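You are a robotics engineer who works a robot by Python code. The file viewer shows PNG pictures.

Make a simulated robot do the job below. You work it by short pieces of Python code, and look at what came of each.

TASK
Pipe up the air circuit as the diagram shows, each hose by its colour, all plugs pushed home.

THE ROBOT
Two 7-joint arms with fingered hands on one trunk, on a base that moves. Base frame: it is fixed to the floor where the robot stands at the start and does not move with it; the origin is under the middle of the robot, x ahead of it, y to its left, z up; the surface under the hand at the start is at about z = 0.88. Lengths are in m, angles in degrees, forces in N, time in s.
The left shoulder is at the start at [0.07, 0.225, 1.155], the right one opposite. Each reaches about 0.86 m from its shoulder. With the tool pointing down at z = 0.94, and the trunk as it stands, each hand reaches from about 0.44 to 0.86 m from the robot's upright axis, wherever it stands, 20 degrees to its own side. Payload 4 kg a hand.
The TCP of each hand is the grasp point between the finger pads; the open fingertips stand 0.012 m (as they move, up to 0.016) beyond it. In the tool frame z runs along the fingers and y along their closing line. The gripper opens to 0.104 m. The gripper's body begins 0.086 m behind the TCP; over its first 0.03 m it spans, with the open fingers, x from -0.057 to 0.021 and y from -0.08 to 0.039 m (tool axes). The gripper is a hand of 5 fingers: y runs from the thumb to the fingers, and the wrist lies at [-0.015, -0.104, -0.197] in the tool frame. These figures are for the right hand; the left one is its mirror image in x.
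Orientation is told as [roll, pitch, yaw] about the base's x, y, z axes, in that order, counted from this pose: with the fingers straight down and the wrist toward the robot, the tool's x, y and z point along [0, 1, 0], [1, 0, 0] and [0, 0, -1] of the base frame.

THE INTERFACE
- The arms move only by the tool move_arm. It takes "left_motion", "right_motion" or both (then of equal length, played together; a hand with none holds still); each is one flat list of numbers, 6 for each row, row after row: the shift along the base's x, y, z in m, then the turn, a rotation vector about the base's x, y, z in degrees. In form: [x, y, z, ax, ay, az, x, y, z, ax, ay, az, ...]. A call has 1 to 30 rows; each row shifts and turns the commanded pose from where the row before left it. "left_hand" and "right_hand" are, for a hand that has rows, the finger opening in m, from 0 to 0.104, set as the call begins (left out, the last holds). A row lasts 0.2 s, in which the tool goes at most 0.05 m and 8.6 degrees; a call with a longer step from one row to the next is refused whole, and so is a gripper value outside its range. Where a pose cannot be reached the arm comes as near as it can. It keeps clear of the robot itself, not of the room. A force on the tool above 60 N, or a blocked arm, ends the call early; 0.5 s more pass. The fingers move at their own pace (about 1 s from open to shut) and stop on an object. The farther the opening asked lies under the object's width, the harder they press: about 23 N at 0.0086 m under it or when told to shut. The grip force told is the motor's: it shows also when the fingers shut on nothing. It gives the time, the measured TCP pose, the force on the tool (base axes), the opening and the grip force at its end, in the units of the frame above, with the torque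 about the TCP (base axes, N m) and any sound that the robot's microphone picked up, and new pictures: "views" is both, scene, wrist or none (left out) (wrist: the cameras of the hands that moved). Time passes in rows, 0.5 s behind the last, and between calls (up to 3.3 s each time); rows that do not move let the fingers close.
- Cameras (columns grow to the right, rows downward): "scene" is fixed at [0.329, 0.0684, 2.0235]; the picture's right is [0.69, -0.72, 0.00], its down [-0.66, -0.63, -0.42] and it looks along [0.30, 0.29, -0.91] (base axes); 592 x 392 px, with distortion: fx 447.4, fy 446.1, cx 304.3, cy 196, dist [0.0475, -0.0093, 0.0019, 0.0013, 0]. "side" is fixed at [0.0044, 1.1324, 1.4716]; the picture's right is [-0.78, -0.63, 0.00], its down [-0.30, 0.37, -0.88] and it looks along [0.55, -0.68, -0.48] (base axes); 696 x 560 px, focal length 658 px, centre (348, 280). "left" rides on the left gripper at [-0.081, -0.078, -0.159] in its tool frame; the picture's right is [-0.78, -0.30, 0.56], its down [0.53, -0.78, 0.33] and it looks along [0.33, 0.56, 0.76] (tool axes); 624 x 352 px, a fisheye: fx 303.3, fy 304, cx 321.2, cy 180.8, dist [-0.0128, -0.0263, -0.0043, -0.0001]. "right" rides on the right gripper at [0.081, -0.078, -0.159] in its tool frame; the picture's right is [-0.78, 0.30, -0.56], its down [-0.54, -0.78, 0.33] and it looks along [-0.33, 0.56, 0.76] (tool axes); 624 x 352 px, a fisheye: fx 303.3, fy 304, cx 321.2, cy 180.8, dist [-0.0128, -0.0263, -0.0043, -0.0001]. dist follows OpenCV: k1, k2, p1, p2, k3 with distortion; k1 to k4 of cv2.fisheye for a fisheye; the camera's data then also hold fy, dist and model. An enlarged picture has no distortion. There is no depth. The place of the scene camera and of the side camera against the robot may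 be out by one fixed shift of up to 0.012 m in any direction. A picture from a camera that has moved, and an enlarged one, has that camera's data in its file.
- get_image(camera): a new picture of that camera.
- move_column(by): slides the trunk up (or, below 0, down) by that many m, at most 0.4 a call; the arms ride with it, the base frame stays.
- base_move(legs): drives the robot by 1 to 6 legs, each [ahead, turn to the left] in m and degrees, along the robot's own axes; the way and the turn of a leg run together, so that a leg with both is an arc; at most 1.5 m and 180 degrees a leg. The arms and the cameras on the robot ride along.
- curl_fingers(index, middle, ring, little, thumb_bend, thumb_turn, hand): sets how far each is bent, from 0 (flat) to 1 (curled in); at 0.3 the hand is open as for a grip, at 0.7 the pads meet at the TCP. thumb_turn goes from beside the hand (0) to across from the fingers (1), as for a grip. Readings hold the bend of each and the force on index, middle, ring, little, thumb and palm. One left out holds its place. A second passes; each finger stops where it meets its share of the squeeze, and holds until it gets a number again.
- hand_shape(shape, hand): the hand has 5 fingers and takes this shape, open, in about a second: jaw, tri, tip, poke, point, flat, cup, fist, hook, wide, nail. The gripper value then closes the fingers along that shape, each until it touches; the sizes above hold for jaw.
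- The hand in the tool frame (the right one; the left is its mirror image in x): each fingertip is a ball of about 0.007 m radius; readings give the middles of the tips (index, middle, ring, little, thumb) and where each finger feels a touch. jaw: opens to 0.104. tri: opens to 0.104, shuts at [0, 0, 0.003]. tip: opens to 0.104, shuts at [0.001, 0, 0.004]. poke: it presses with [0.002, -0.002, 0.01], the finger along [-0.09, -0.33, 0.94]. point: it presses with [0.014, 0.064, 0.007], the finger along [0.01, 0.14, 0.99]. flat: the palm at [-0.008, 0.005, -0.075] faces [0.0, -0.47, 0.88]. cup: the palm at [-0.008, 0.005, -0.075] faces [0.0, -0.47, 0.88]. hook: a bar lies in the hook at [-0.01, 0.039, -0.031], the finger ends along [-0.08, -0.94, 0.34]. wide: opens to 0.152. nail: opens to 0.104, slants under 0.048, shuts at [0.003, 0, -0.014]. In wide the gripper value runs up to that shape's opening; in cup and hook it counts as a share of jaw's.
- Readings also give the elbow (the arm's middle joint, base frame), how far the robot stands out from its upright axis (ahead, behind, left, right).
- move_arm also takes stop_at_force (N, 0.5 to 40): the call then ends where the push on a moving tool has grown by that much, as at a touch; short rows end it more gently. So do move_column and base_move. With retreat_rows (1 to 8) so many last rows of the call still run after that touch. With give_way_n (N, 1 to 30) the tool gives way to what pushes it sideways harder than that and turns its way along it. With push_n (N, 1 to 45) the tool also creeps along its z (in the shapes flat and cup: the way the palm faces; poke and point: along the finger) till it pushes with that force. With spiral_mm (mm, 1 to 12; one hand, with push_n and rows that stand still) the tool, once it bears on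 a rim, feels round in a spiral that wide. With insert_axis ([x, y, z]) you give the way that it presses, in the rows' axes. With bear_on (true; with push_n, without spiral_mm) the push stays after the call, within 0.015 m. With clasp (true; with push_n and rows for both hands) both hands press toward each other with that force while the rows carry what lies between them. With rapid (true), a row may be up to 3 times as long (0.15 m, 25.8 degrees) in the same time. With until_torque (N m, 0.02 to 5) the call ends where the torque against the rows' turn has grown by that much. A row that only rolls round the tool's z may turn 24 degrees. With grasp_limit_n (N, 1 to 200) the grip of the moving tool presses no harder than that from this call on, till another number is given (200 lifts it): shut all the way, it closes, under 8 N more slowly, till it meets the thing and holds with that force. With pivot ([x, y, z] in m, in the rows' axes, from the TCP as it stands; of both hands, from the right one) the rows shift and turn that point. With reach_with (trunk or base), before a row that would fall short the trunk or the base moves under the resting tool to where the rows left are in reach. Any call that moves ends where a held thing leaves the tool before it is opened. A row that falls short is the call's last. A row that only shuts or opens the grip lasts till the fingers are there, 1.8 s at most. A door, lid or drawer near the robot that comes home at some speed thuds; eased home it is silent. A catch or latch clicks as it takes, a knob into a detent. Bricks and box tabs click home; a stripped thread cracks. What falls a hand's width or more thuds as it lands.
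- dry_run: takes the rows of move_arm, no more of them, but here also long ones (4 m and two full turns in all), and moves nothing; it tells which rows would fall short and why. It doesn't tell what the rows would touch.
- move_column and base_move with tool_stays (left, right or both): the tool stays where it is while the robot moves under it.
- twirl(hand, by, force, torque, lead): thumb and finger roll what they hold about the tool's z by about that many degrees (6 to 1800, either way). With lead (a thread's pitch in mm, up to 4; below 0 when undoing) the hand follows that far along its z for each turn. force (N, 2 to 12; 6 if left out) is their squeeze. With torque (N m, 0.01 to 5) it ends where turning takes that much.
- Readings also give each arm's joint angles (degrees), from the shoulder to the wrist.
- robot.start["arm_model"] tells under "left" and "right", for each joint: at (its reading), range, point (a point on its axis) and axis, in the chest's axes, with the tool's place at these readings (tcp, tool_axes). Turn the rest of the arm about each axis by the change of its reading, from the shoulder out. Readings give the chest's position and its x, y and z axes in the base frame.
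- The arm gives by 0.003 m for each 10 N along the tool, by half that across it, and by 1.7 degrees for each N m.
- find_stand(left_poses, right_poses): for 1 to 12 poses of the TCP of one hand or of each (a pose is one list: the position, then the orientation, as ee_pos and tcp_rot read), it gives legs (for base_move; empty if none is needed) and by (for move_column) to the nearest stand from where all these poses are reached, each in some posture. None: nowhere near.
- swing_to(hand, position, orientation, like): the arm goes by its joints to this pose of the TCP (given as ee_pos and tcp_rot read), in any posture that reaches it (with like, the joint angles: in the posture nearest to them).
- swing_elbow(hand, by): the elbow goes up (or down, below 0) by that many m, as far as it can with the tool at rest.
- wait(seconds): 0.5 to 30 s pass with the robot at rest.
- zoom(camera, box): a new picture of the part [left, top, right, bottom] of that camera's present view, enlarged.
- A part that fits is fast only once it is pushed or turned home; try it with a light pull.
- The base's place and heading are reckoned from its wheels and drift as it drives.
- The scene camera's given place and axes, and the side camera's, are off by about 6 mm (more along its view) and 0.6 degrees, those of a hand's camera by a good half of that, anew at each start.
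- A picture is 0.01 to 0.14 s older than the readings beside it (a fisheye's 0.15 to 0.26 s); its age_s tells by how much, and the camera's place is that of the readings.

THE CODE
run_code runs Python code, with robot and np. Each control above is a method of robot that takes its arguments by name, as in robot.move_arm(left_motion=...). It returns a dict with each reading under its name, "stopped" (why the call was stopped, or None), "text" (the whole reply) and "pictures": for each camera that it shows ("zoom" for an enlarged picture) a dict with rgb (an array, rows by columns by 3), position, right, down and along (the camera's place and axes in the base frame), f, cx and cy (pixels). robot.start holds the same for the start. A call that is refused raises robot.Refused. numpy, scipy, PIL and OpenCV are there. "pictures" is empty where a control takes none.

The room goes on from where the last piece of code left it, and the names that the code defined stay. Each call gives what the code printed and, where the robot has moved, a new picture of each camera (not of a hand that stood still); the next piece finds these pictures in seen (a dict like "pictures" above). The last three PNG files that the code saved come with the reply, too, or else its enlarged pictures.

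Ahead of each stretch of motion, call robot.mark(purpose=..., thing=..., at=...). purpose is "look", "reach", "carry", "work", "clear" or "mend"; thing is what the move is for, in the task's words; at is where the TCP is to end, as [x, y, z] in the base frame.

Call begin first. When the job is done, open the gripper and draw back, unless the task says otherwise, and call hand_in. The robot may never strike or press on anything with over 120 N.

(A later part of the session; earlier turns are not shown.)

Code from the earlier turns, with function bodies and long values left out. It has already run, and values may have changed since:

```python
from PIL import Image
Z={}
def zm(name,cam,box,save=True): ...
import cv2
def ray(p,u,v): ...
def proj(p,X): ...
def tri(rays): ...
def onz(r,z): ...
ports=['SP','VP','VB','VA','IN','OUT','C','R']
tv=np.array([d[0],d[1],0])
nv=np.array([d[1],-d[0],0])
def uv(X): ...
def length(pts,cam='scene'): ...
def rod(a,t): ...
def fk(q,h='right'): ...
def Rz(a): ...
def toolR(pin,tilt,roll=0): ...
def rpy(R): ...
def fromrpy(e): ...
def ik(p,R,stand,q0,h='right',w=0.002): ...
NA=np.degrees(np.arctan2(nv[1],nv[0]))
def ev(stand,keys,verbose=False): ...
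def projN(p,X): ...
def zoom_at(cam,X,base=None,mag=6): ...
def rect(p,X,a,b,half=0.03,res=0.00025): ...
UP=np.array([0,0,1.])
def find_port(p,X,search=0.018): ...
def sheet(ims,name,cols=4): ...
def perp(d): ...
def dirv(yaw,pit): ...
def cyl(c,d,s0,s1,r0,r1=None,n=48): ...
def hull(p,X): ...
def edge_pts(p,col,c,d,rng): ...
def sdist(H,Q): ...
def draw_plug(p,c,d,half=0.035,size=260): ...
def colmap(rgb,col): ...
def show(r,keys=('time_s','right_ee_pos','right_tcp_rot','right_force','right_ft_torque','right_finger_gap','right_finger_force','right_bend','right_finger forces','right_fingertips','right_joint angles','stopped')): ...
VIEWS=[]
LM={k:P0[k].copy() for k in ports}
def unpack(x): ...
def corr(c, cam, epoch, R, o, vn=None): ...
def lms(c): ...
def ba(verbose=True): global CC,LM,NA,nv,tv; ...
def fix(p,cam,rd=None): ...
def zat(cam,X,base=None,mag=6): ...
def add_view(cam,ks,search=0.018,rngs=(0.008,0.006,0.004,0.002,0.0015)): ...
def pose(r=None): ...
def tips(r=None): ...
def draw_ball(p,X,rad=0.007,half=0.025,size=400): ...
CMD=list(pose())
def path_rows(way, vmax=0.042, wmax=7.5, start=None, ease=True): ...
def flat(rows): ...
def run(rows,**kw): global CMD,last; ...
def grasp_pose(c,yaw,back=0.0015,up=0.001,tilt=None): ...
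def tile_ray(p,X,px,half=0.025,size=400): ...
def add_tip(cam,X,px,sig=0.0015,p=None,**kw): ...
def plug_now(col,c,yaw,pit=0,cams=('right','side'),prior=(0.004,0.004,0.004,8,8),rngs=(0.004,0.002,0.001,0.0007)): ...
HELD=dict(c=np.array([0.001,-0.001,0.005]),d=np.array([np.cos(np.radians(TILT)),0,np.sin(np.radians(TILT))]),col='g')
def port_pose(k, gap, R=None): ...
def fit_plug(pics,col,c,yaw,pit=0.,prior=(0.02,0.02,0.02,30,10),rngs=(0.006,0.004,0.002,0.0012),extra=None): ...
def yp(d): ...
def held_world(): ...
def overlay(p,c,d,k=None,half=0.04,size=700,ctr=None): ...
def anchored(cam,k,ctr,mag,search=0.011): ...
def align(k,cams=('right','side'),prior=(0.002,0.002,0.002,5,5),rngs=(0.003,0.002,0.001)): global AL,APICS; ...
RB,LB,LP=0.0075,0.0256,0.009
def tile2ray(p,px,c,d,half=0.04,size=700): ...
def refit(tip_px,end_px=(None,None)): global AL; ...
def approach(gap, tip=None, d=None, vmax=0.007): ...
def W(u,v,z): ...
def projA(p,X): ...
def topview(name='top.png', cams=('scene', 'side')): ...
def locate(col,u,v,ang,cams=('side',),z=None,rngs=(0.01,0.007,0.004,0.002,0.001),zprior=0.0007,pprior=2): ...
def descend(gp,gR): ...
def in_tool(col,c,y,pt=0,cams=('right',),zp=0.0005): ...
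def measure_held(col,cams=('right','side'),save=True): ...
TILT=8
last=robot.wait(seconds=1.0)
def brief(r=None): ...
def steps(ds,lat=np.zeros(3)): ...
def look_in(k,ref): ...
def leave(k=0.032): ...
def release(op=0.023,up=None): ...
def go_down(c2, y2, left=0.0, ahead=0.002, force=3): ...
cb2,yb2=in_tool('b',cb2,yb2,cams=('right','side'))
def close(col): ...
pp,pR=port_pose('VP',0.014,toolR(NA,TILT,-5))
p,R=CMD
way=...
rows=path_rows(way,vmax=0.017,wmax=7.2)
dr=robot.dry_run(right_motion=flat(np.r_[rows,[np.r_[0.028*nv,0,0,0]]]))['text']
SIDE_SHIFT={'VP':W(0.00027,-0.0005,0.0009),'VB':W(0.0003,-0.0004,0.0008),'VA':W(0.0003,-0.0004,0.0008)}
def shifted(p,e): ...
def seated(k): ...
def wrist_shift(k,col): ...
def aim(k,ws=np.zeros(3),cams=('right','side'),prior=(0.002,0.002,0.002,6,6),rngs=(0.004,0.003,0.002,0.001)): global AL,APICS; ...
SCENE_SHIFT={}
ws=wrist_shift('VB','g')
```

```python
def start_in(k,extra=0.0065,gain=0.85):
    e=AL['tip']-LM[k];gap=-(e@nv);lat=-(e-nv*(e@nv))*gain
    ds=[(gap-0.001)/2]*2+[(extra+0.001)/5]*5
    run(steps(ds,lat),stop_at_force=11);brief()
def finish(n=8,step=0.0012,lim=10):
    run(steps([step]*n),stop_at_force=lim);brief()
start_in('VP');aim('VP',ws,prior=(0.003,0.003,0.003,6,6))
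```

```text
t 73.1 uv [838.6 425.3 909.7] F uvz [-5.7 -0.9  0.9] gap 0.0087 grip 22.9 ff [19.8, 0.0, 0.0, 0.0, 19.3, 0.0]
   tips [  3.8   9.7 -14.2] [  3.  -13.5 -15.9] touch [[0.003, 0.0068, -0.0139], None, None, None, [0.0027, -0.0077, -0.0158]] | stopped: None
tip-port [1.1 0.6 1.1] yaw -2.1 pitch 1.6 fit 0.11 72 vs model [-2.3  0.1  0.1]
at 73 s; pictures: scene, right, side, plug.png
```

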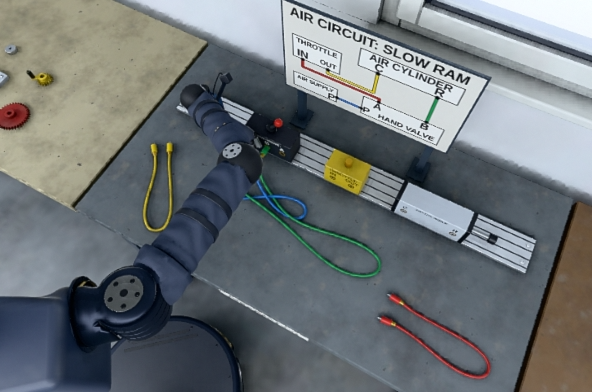

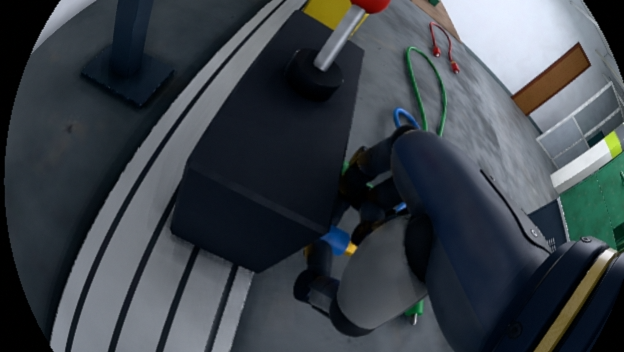

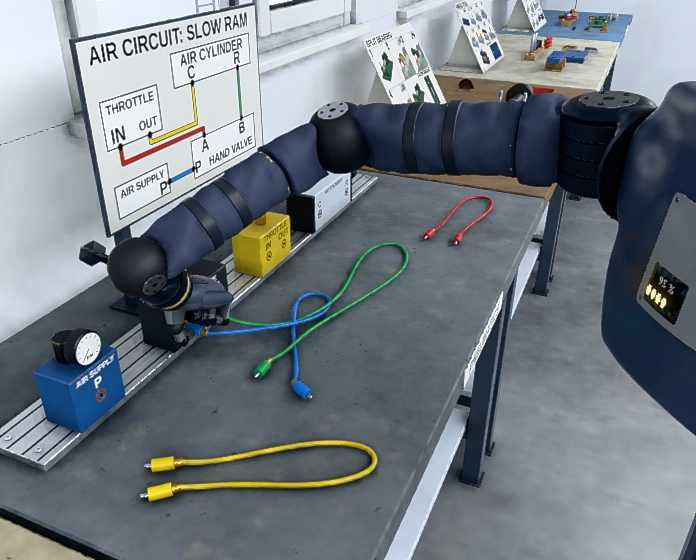

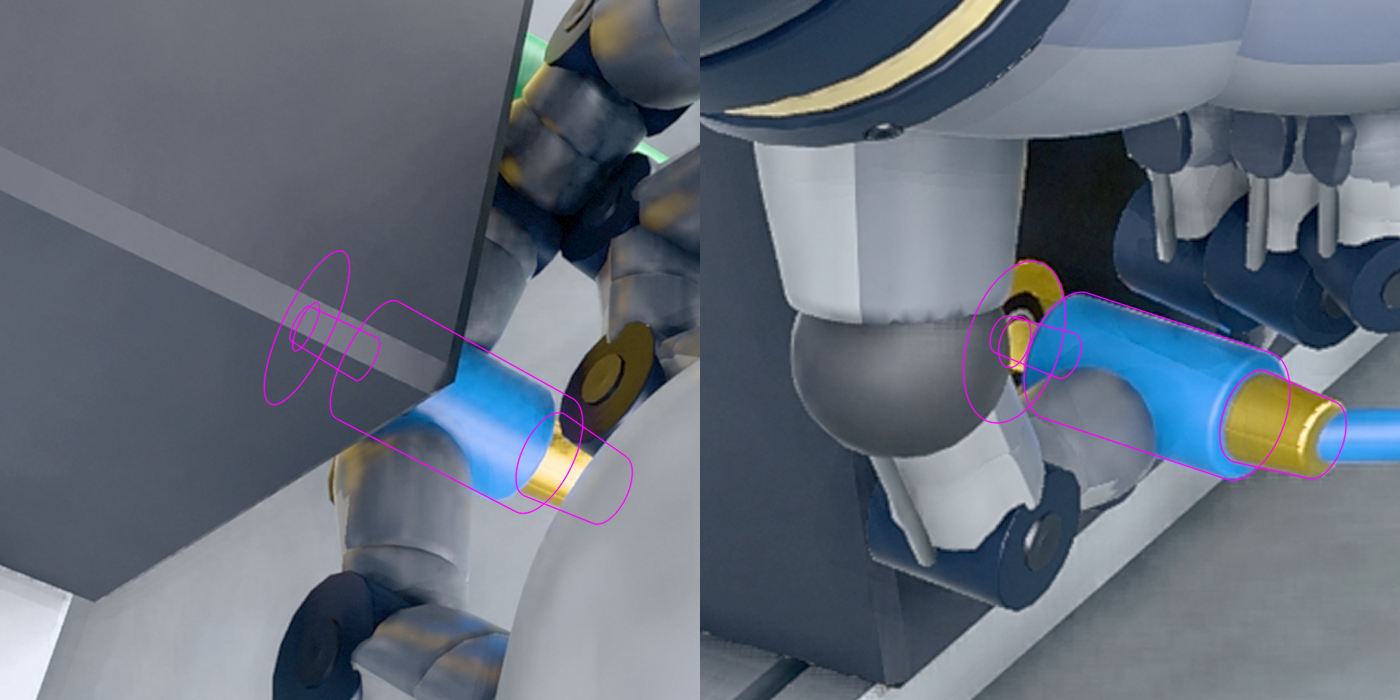

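```python
finish(n=10,lim=10);aim('VP',ws,cams=('side',),prior=(0.005,0.0004,0.0004,2,2));print(uv(CMD[0]))
```

```text
t 75.9 uv [845.5 424.3 910.3] F uvz [-8.6  0.3 -0.7] gap 0.0087 grip 23.3 ff [20.1, 0.0, 0.0, 0.1, 19.3, 0.0]
   tips [  3.   10.4 -14.3] [  1.8 -12.7 -16.1] touch [[0.0034, 0.0068, -0.0144], None, None, None, [0.0027, -0.0078, -0.0164]] | stopped: stopped in row 10 (right hand): the force on the tool changed by as much as was asked; the commanded pose now lies on the row's line, as far along as the tool got
   >> heard: snap
tip-port [10.9  0.1  1.2] yaw -0.9 pitch 1.3 fit 0.48 29 vs model [ 0.6  0.1 -0.2]
[0.8455 0.4243 0.9103]
at 76 s; pictures: scene, right, side, plug.png
```

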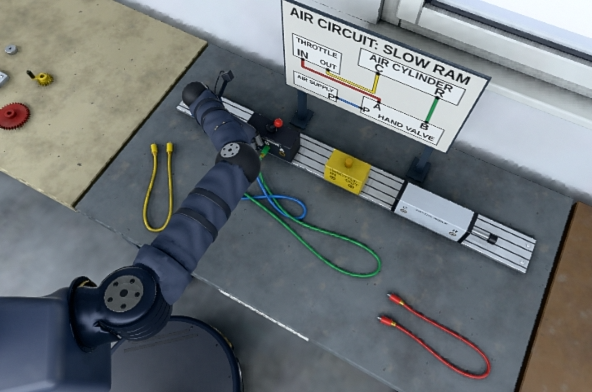

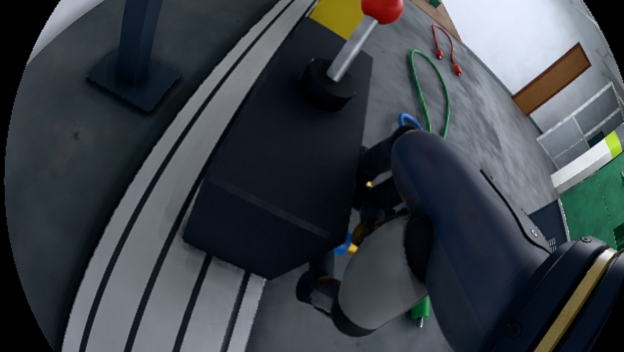

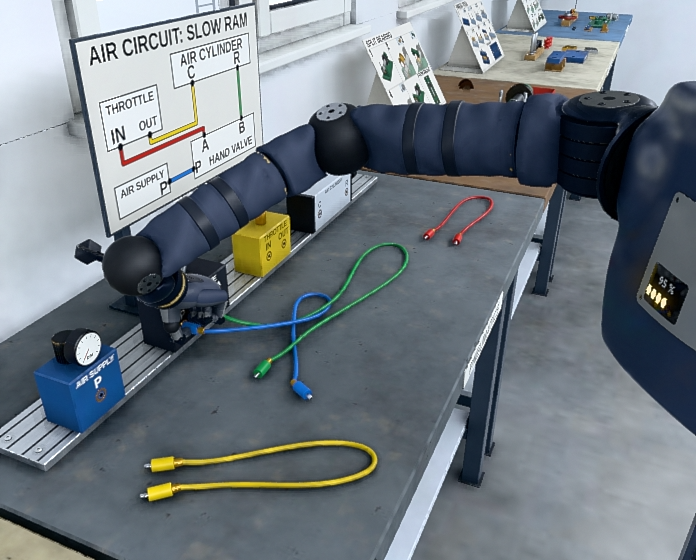

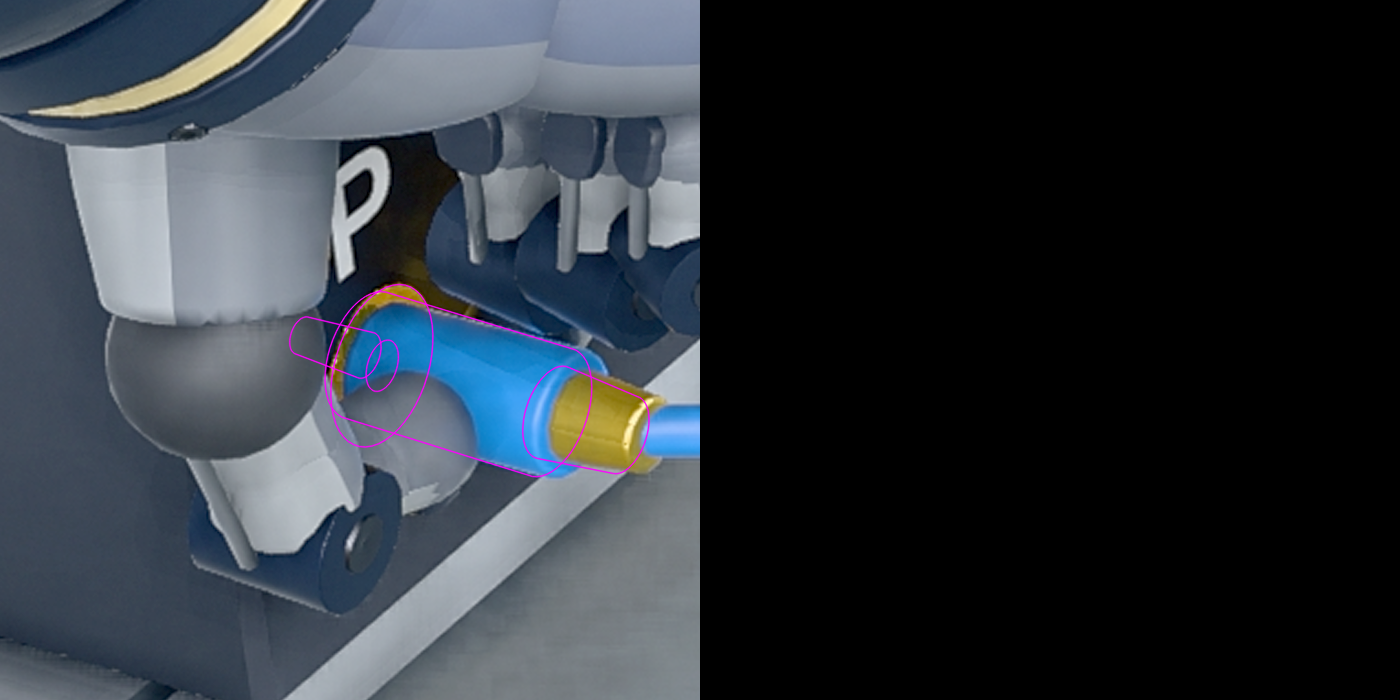

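```python
run([np.r_[-0.005*nv,0,0,0]]);brief()
topview();zm('x','side',[200,260,370,410])
Image.fromarray(Z['x']['rgb']).save('cross.png')
```

```text
t 76.5 uv [845.2 424.7 910.2] F uvz [ 1.5 -0.9 -0.6] gap 0.0087 grip 23.0 ff [20.0, 0.0, 0.1, 0.1, 19.5, 0.0]
   tips [  4.4  10.5 -13.6] [  2.4 -12.6 -16.3] touch [[0.0034, 0.0077, -0.0142], None, None, None, [0.0038, -0.0081, -0.0144]] | stopped: None
at 77 s; pictures: scene, side, top.png, cross.png
```

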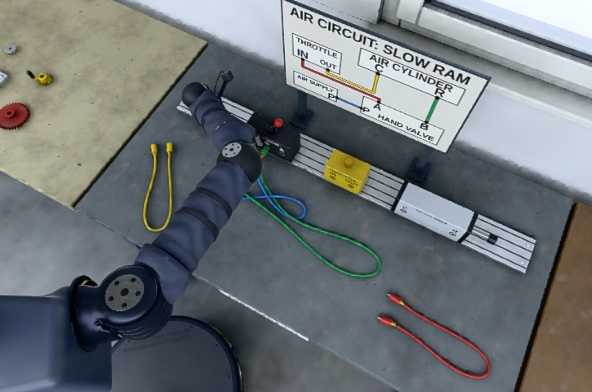

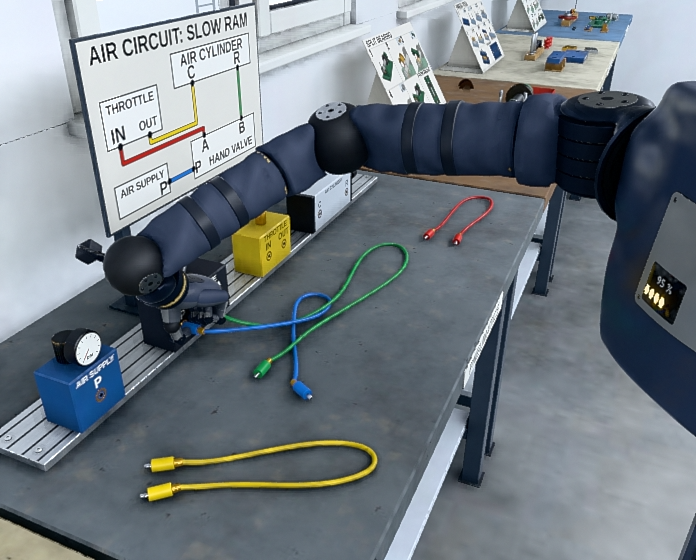

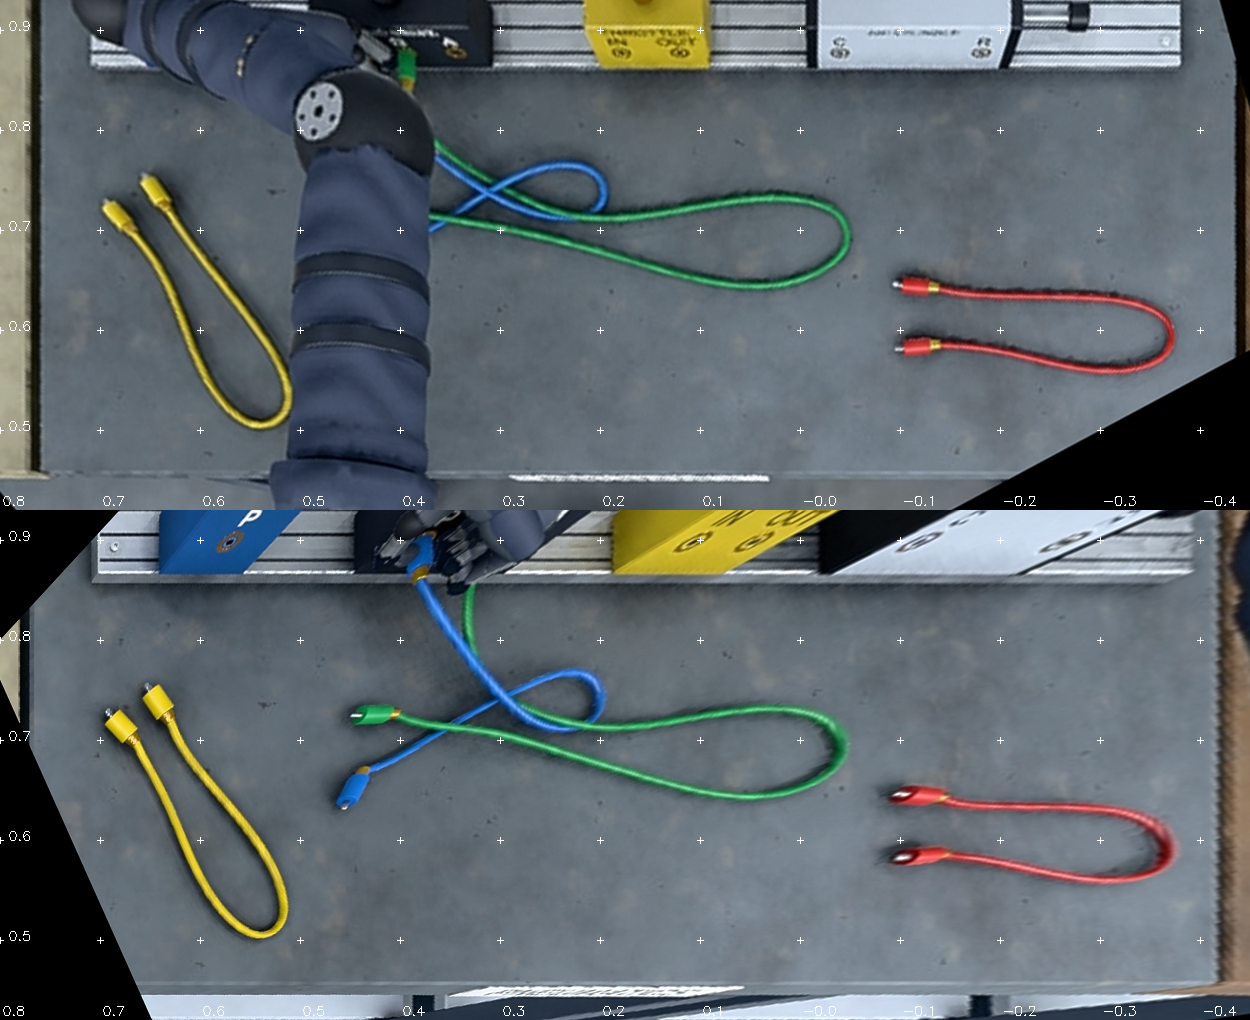

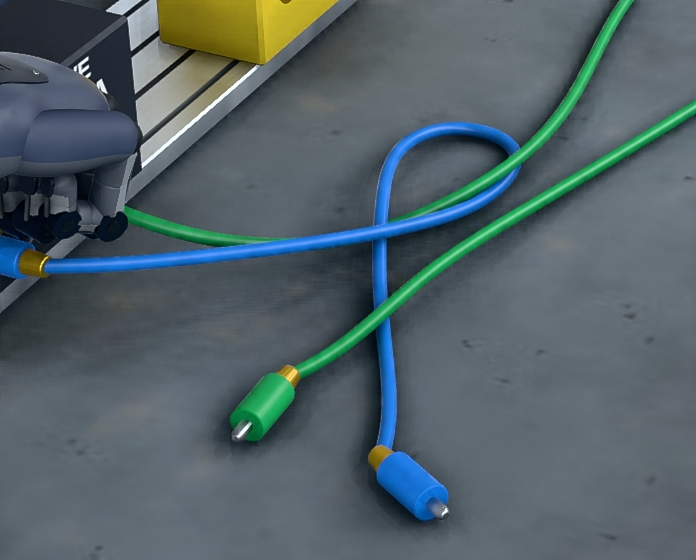

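```python
cg,yg,_=locate('g',0.726,0.425,88)
release(0.022)
TIPC=np.array([0.0025,0.0,-0.0143])
gp,gR=grasp_pose(cg,yg,back=0.002,up=0.0)
way=[(W(0.78,0.43,0.95),toolR(NA+25,TILT,-3)),(gp+0.055*UP+0.005*nv,toolR(yg-14,TILT)),(gp+0.026*UP,gR)]
rows=path_rows(way,vmax=0.025,wmax=8)
dr=robot.dry_run(right_motion=flat(np.r_[rows,[[0,0,-0.028,0,0,0]]]))['text'];print(dr.split('\n')[0])
if 'every row is in reach' in dr and not last['stopped']:
    robot.mark(purpose='reach',thing='green hose plug',at=flat(gp))
    run(rows,right_hand=0.026);brief();print(last['right_joint angles'])
    c2,y2=in_tool('g',cg,yg,cams=('right','side'))
```

```text
plug uv [0.725  0.4289 0.8882] ang 92.0 pitch 0.2 fit 0.08 83
t 78.0 uv [826.1 426.9 939.7] F uvz [-0.4 -0.4 -0.1] gap 0.022 grip 0.0 ff [0.0, 0.1, 0.1, 0.0, 0.0, 0.1]
   tips [  2.1  18.3 -14. ] [  2.  -18.7 -14.9] touch None | stopped: None
every row is in reach
t 81.2 uv [726.9 426.2 897.1] F uvz [ 0.1 -0.1 -0.4] gap 0.0258 grip 0.1 ff [0.1, 0.0, 0.0, 0.0, 0.1, 0.0]
   tips [  1.6  20.6 -13.8] [  1.7 -20.7 -14.6] touch None | stopped: None
[94.3, 79.5, -125.6, 123.2, -150.4, 61.0, -71.2]
plug from tip middle (ahead,left,up) mm [  4.1   2.2 -22.7] yaw vs hand -0.3 fit 0.14 147
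at 81 s; pictures: scene, right, side, plug.png
```

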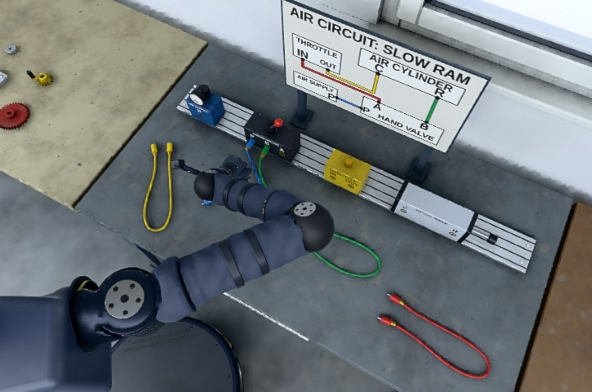

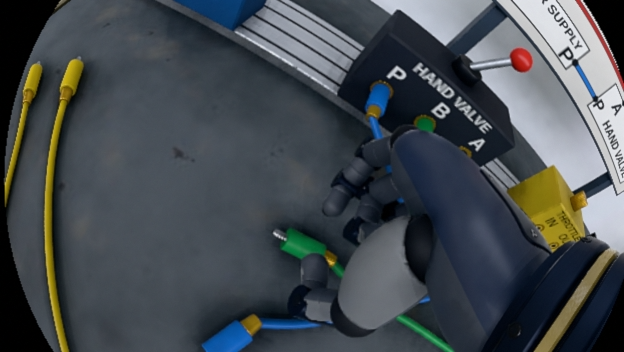

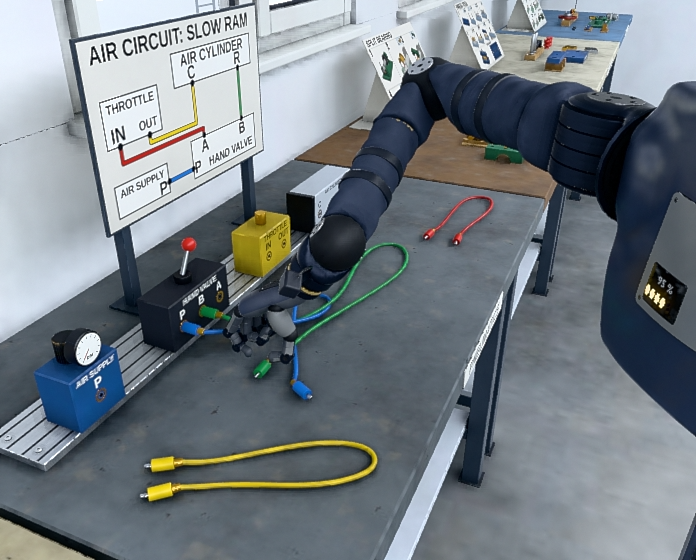

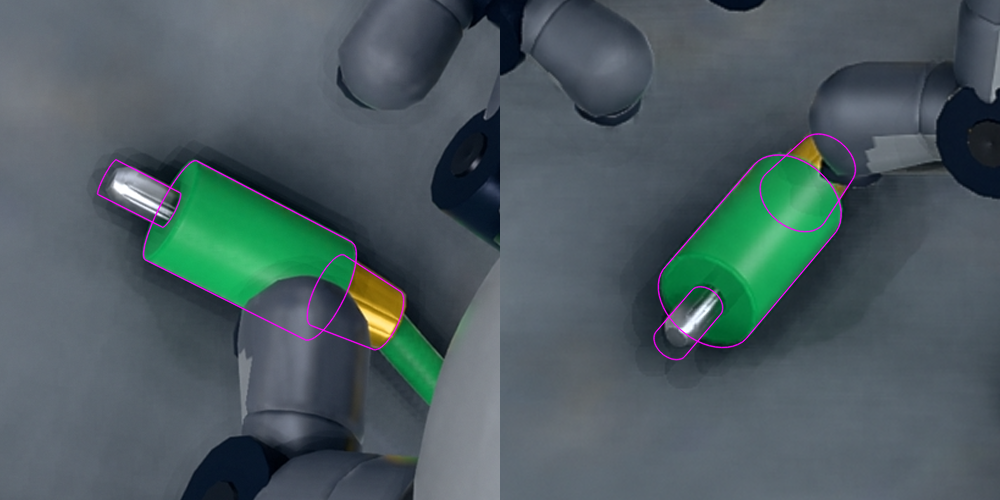

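```python
robot.mark(purpose='reach',thing='green hose plug',at=flat(gp))
go_down(c2,y2,left=0.003)
c2,y2=in_tool('g',c2,y2,cams=('right','side'))
a,b=tips();q=zat('side',(a+b)/2,mag=6);Image.fromarray(q['rgb']).save('s6.png')
```

```text
t 83.0 uv [728.8 429.4 873.5] F uvz [1.1 0.6 0.3] gap 0.0258 grip 0.1 ff [0.0, 0.1, 0.1, 0.1, 0.1, 0.0]
   tips [  1.6  20.6 -13.8] [  1.7 -20.7 -14.6] touch None | stopped: None
plug from tip middle (ahead,left,up) mm [1.2 5.2 1.5] yaw vs hand -3.4 fit 0.37 144
at 83 s; pictures: scene, right, side, plug.png, s6.png
```

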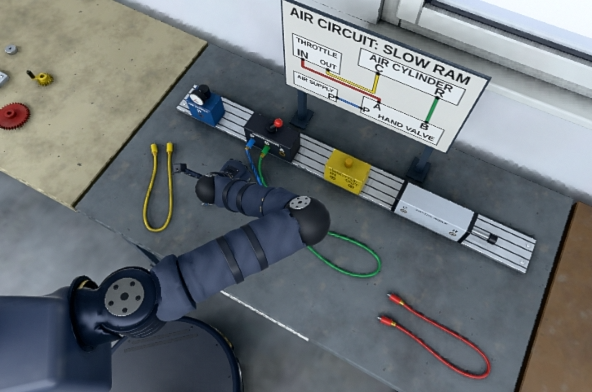

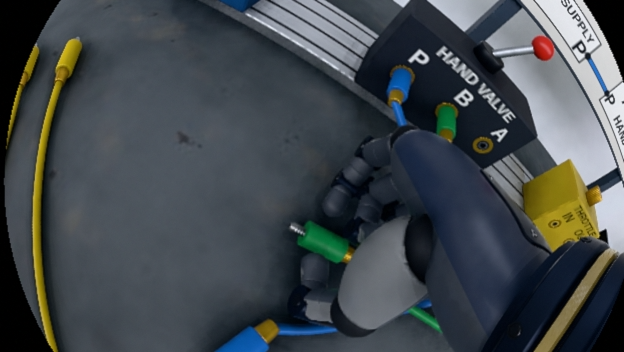

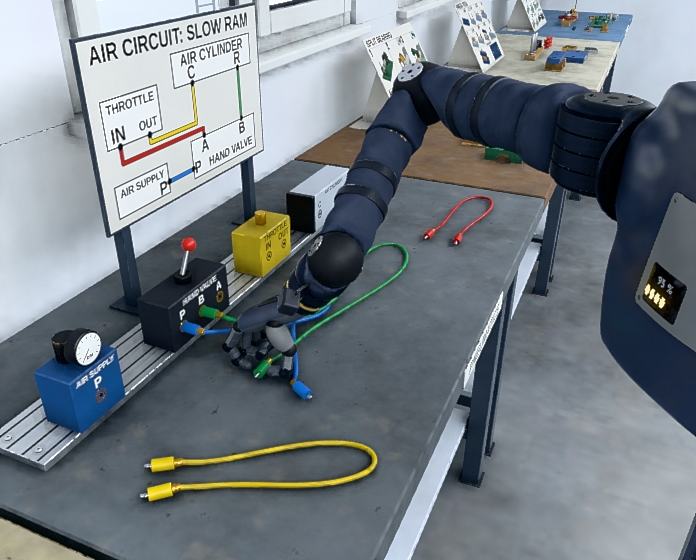

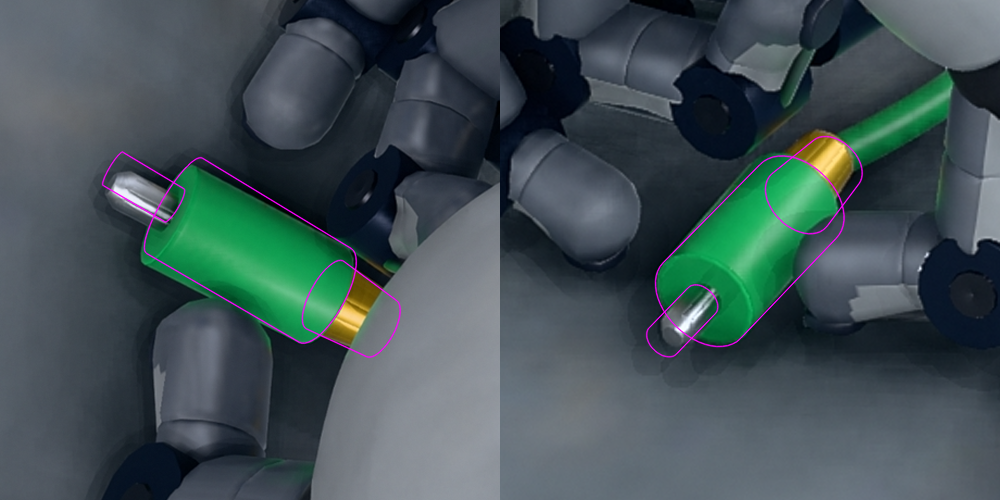

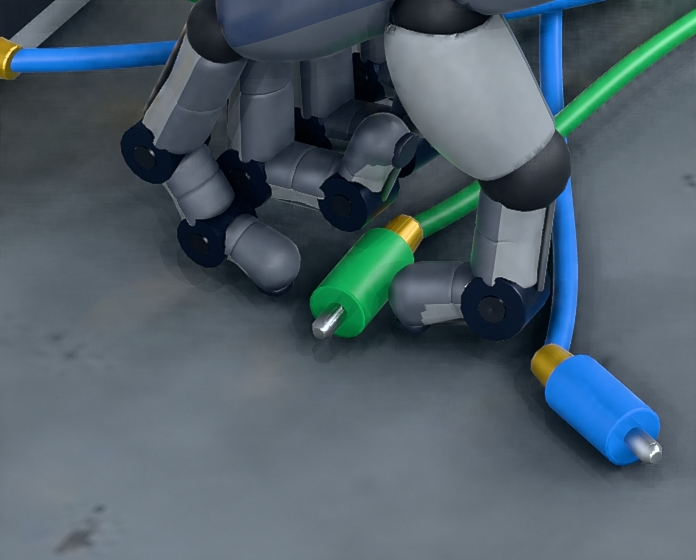

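```python
def close(col,shift=np.zeros(3)):
    rows=np.zeros((6,6));rows[0,:3]=shift
    run(rows,right_hand=0.0);brief();measure_held(col,cams=('right',))
close('g',0.0035*np.cross(UP,dirv(y2,0))-0.0005*UP-0.0005*dirv(y2,0))
pp,pR=port_pose('R',0.014);print(uv(pp),rpy(pR))
p,R=CMD
way=[(p+0.03*UP,toolR(y2-2,TILT)),(W(0.735,0.37,0.975),toolR(NA+62,TILT)),(W(0.75,0.22,1.0),toolR(NA+15,TILT)),(W(0.765,0.02,0.985),toolR(NA-5,TILT)),(W(0.775,-0.165,0.93),toolR(NA-8,TILT)),(pp-0.015*nv+0.002*UP,pR),(pp,pR)]
rows=path_rows(way,vmax=0.028,wmax=7.5);print(len(rows))
print(robot.dry_run(right_motion=flat(rows))['text'])
```

```text
t 84.7 uv [723.9 427.9 872.7] F uvz [-0.3 -0.1  0. ] gap 0.0081 grip 22.9 ff [19.5, 0.0, 0.0, 0.1, 19.4, 0.1]
   tips [  4.1  10.7 -13.8] [  2.8 -12.8 -15.8] touch [[0.0042, 0.0056, -0.0128], None, None, None, [0.002, -0.0088, -0.0144]] | stopped: None
held {'c': array([ 0.0041, -0.0011, -0.0152]), 'd': array([0.9924, 0.0179, 0.1221]), 'col': 'g'} pitch 0.6 fit 0.17 66
[ 0.8205 -0.1771  0.9116] [  7.0133   0.0089 -72.7004]
29
every row is in reach
right fingertips at the last pose, as now bent (base frame): [[0.845, 0.053, 0.925], [0.824, 0.061, 0.964], [0.807, 0.059, 0.969], [0.796, 0.056, 0.974], [0.837, 0.074, 0.927]]
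at 85 s; pictures: scene, right, side, held.png
```

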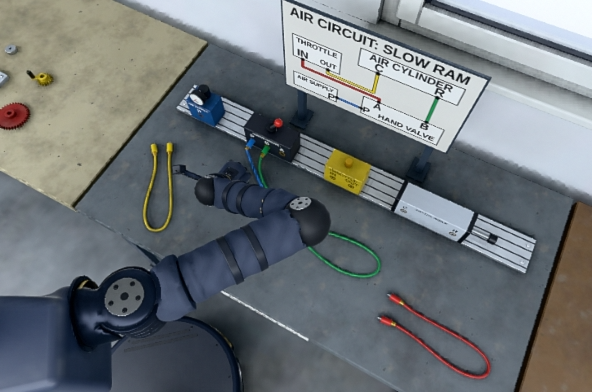

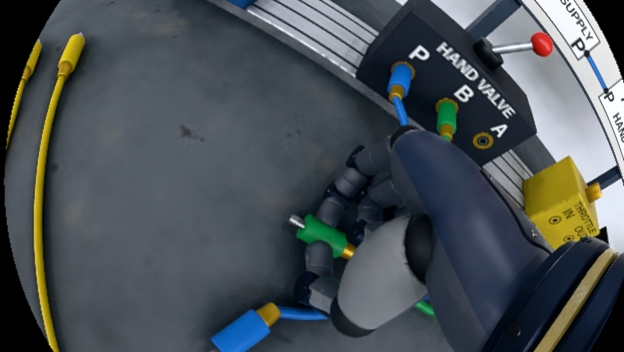

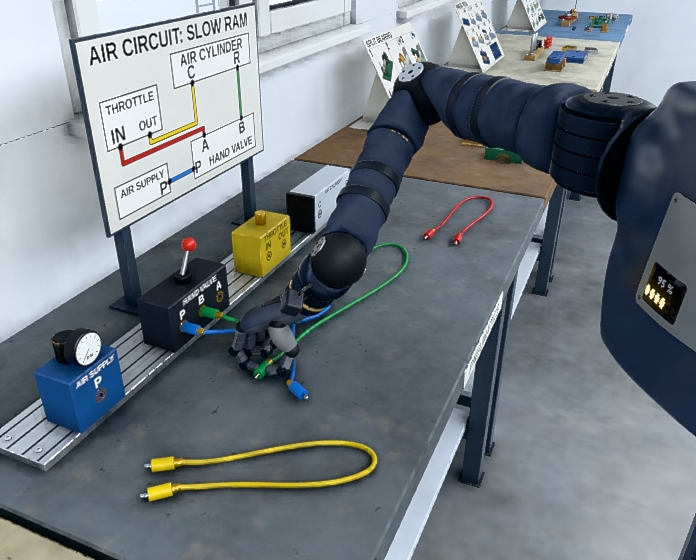

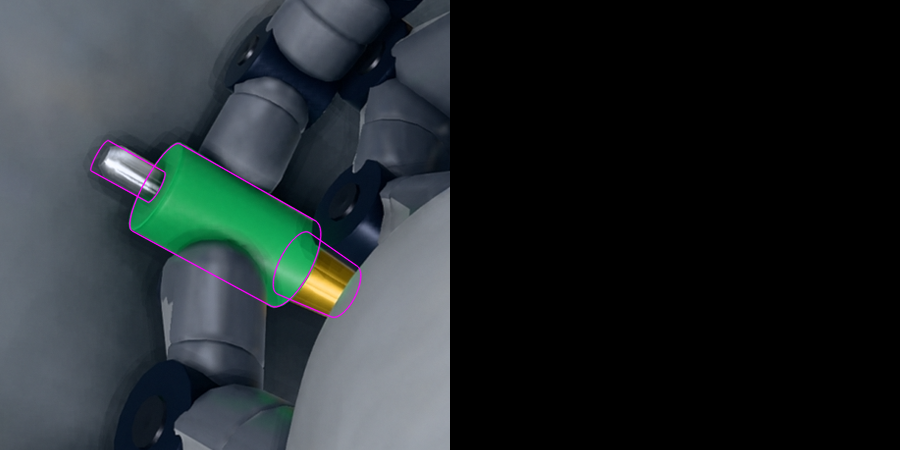

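```python
robot.mark(purpose='carry',thing='green hose plug to air cylinder port R',at=flat(port_pose('R',-LP)[0]))
ROWS=rows
run(ROWS[:17]);brief();print(last['right_joint angles'])
```

```text
t 88.8 uv [763.4  74.2 988.7] F uvz [-0.3  0.2  0.1] gap 0.0079 grip 23.3 ff [19.6, 0.0, 0.0, 0.0, 19.8, 0.0]
   tips [  4.1  10.7 -13.8] [  2.8 -12.8 -15.8] touch [[0.0045, 0.0062, -0.0132], None, None, None, [0.0014, -0.008, -0.0148]] | stopped: None
[100.3, 109.2, -107.2, 106.4, -129.3, 101.4, -51.2]
at 89 s; pictures: scene, right, side
```

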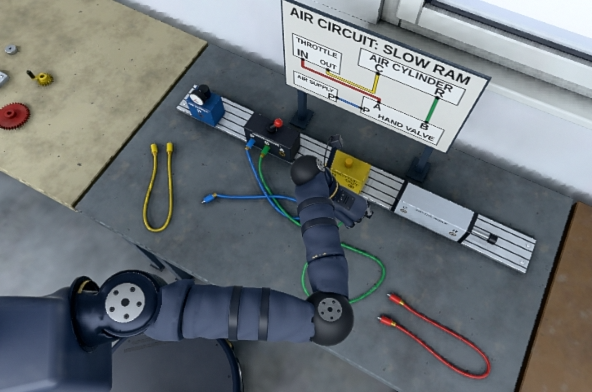

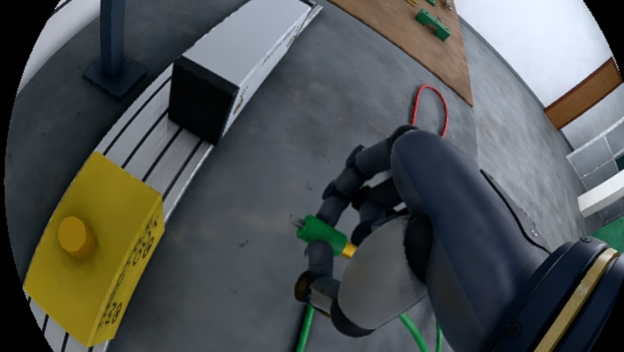

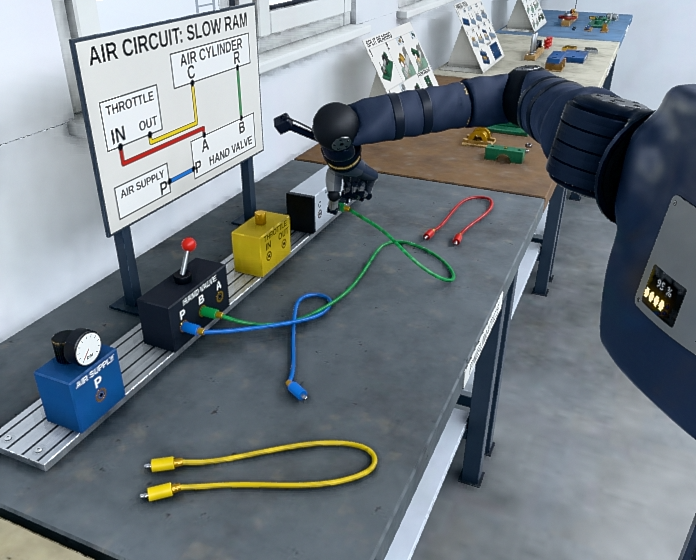

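```python
run(ROWS[17:]);brief();print(last['right_joint angles'])
c,d=held_world()
for cam in ['scene','side','right']:
    q=zat(cam,c+0.015*d,mag=3.2 if cam=='right' else 6);Image.fromarray(q['rgb']).save(cam+'6.png')
```

```text
t 92.0 uv [ 823.4 -176.1  909.1] F uvz [ 0.5 -0.4 -0.5] gap 0.0073 grip 23.2 ff [19.8, 0.0, 0.0, 0.0, 20.4, 0.0]
   tips [  3.8  10.2 -13.1] [  3.7 -12.7 -15. ] touch [[0.0033, 0.0059, -0.0125], None, None, None, [0.0026, -0.0077, -0.0125]] | stopped: None
[111.5, 99.4, -141.5, 44.3, -111.0, 55.3, -85.3]
at 93 s; pictures: scene, right, side, scene6.png, side6.png, right6.png
```

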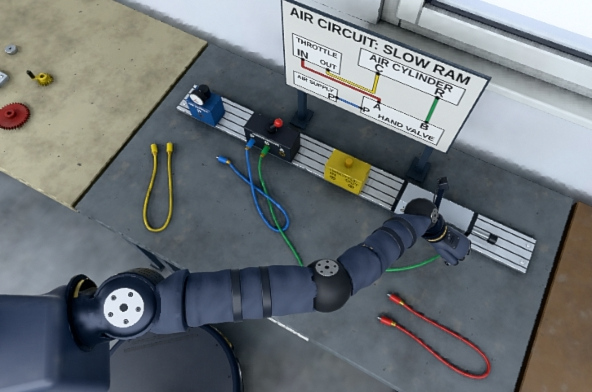

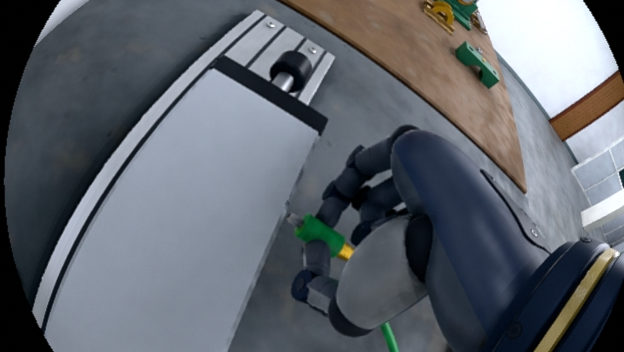

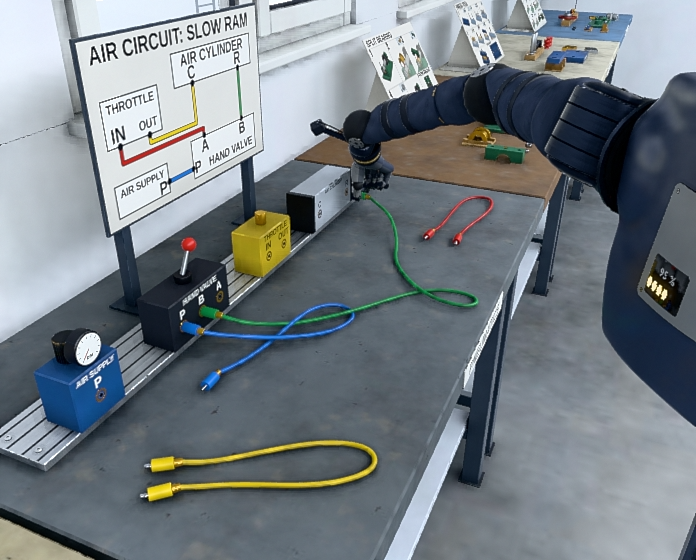

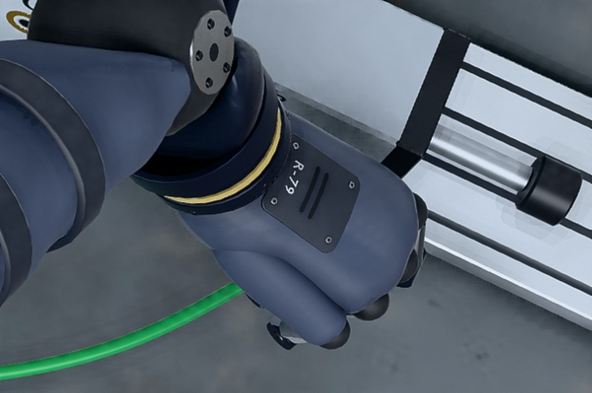

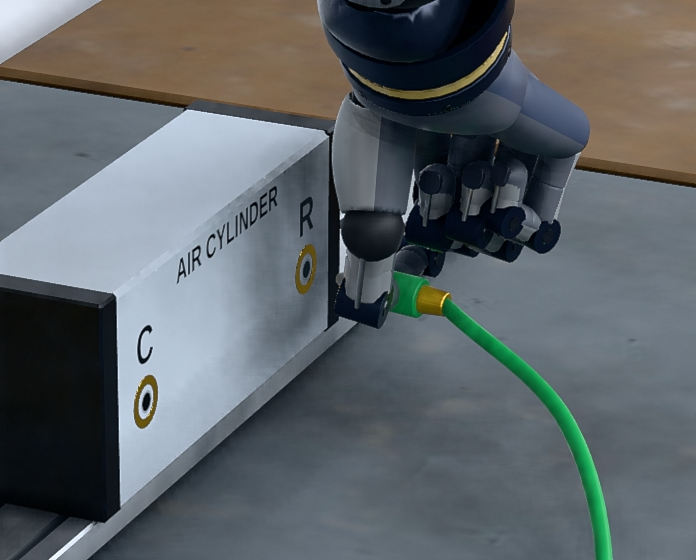

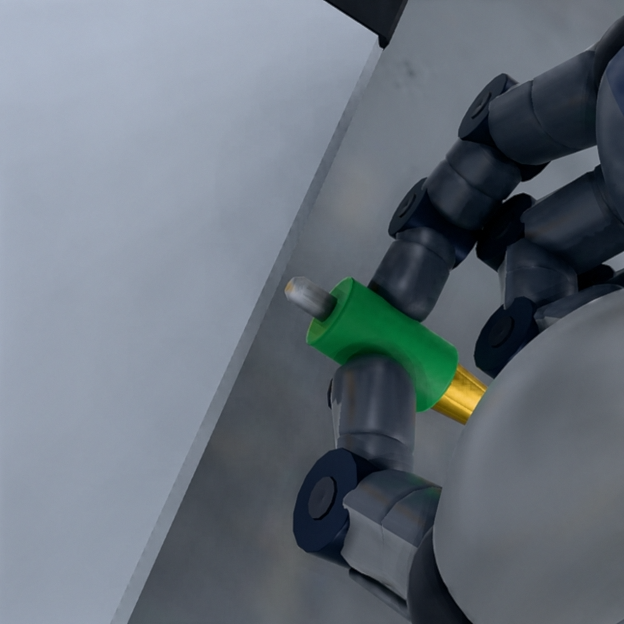

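```python
def gridded(p,X,a,b,half,res=0.0002,step=0.01):
    im,g=rect(p,X,a,b,half,res);im=(255*(im/255.)**0.7).astype(np.uint8).copy();n=len(g)
    for t in np.arange(-half,half+1e-9,step):
        i=int(round((t+half)/res))
        for t2 in np.arange(-half,half+1e-9,step): cv2.drawMarker(im,(i,int(round((t2+half)/res))),(255,0,0),0,5,1)
        cv2.putText(im,f'{t*1000:.0f}',(i+2,10),0,0.35,(255,0,0),1);cv2.putText(im,f'{t*1000:.0f}',(2,i-2),0,0.35,(255,0,0),1)
    return im
sc0=shifted(fix(Z['c_cyl'],'scene'),SCENE_SHIFT['R']);sd0=shifted(fix(Z['s_tc'],'side'),SIDE_SHIFT['R'])
sheet([gridded(q,LM['R'],-tv,-UP,0.06) for q in (sc0,sd0)],'face.png',2)
aim('R')
```

```text
tip-port [-11.1   2.1  -3.2] yaw -2.6 pitch -1.9 fit 0.14 92 vs model [-0.1  2.   0. ]
at 97 s; pictures: face.png, plug.png
```

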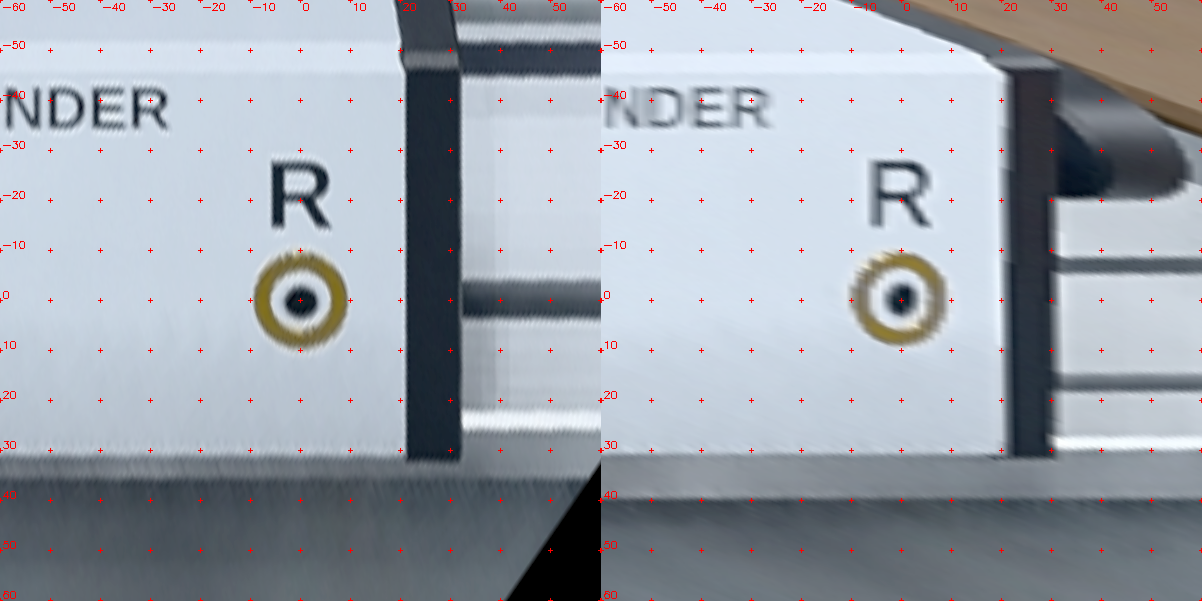

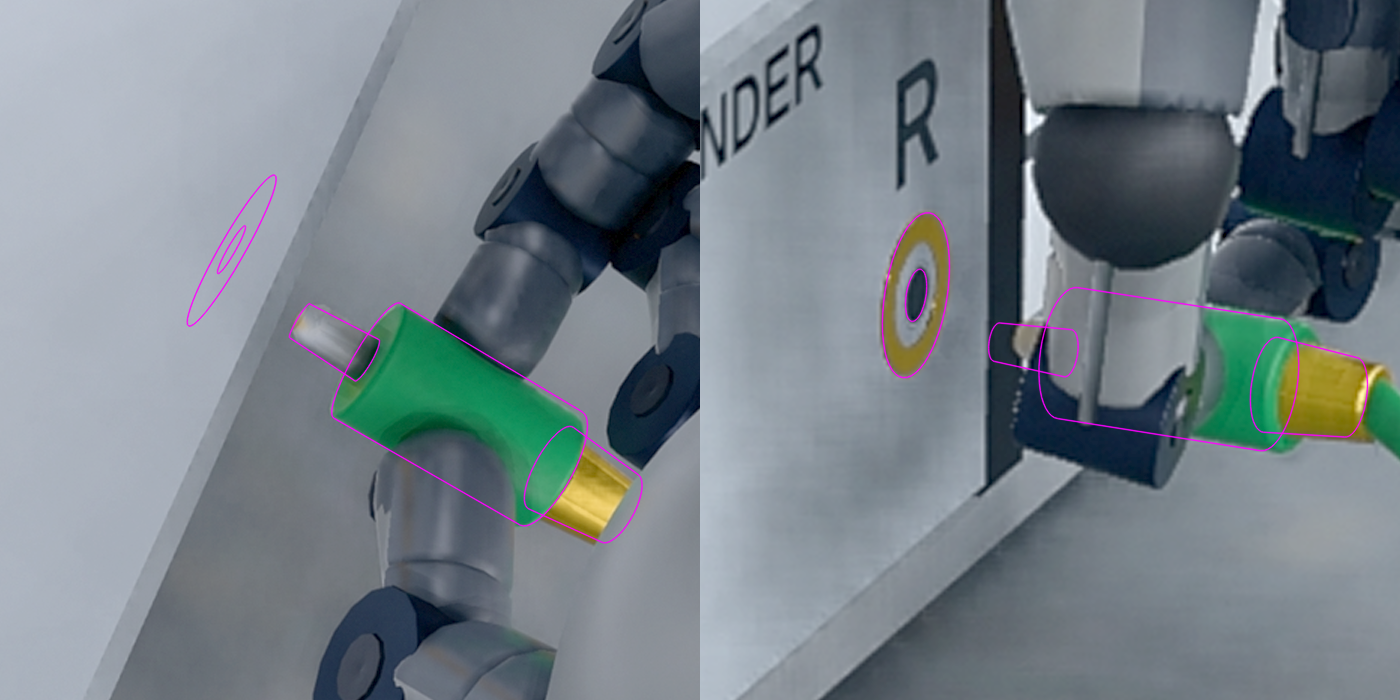

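```python
def corner_tile(X,half=0.012,size=480,mag=6):
    q=zat('right',X,mag=mag);sc=q['f']/((X-q['position'])@q['along']);m=projN(q,X);k=size/(2*half*sc)
    M=np.array([[k,0,size/2-k*m[0]],[0,k,size/2-k*m[1]]]);im=cv2.warpAffine(q['rgb'],M,(size,size),flags=cv2.INTER_CUBIC)
    im=(255*(im/255.)**0.7).astype(np.uint8).copy();cv2.drawMarker(im,(size//2,size//2),(255,0,255),0,14,1)
    def shift(px):
        o,d=ray(q,*(m+(np.array(px)-size/2)/k));e=X-o;e=e-d*(e@d);print('wrist shift',np.round(uv(e)*1000,1));return e
    return im,shift
XC=LM['R']+W(0.0023,-0.021,0.0475)
im,sh=corner_tile(XC);Image.fromarray(im).save('corner.png')
```

```text
at 101 s; pictures: corner.png
```

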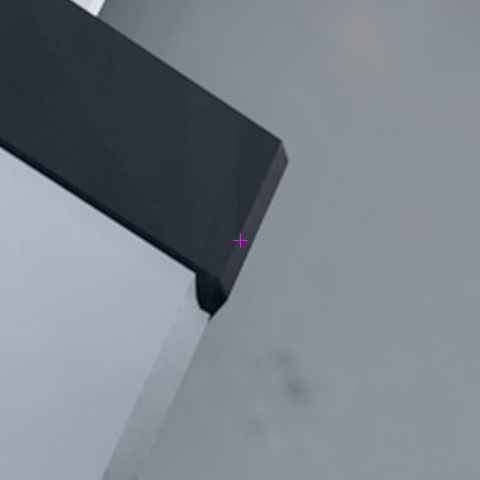

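```python
ws=sh((196,274));aim('R',ws,prior=(0.003,0.003,0.003,6,6))
```

```text
wrist shift [-0.9 -1.8  1.9]
tip-port [-13.   -0.1  -3.3] yaw -1.8 pitch 1.1 fit 0.06 97 vs model [-2.  -0.5 -1.2]
at 105 s; pictures: plug.png
```

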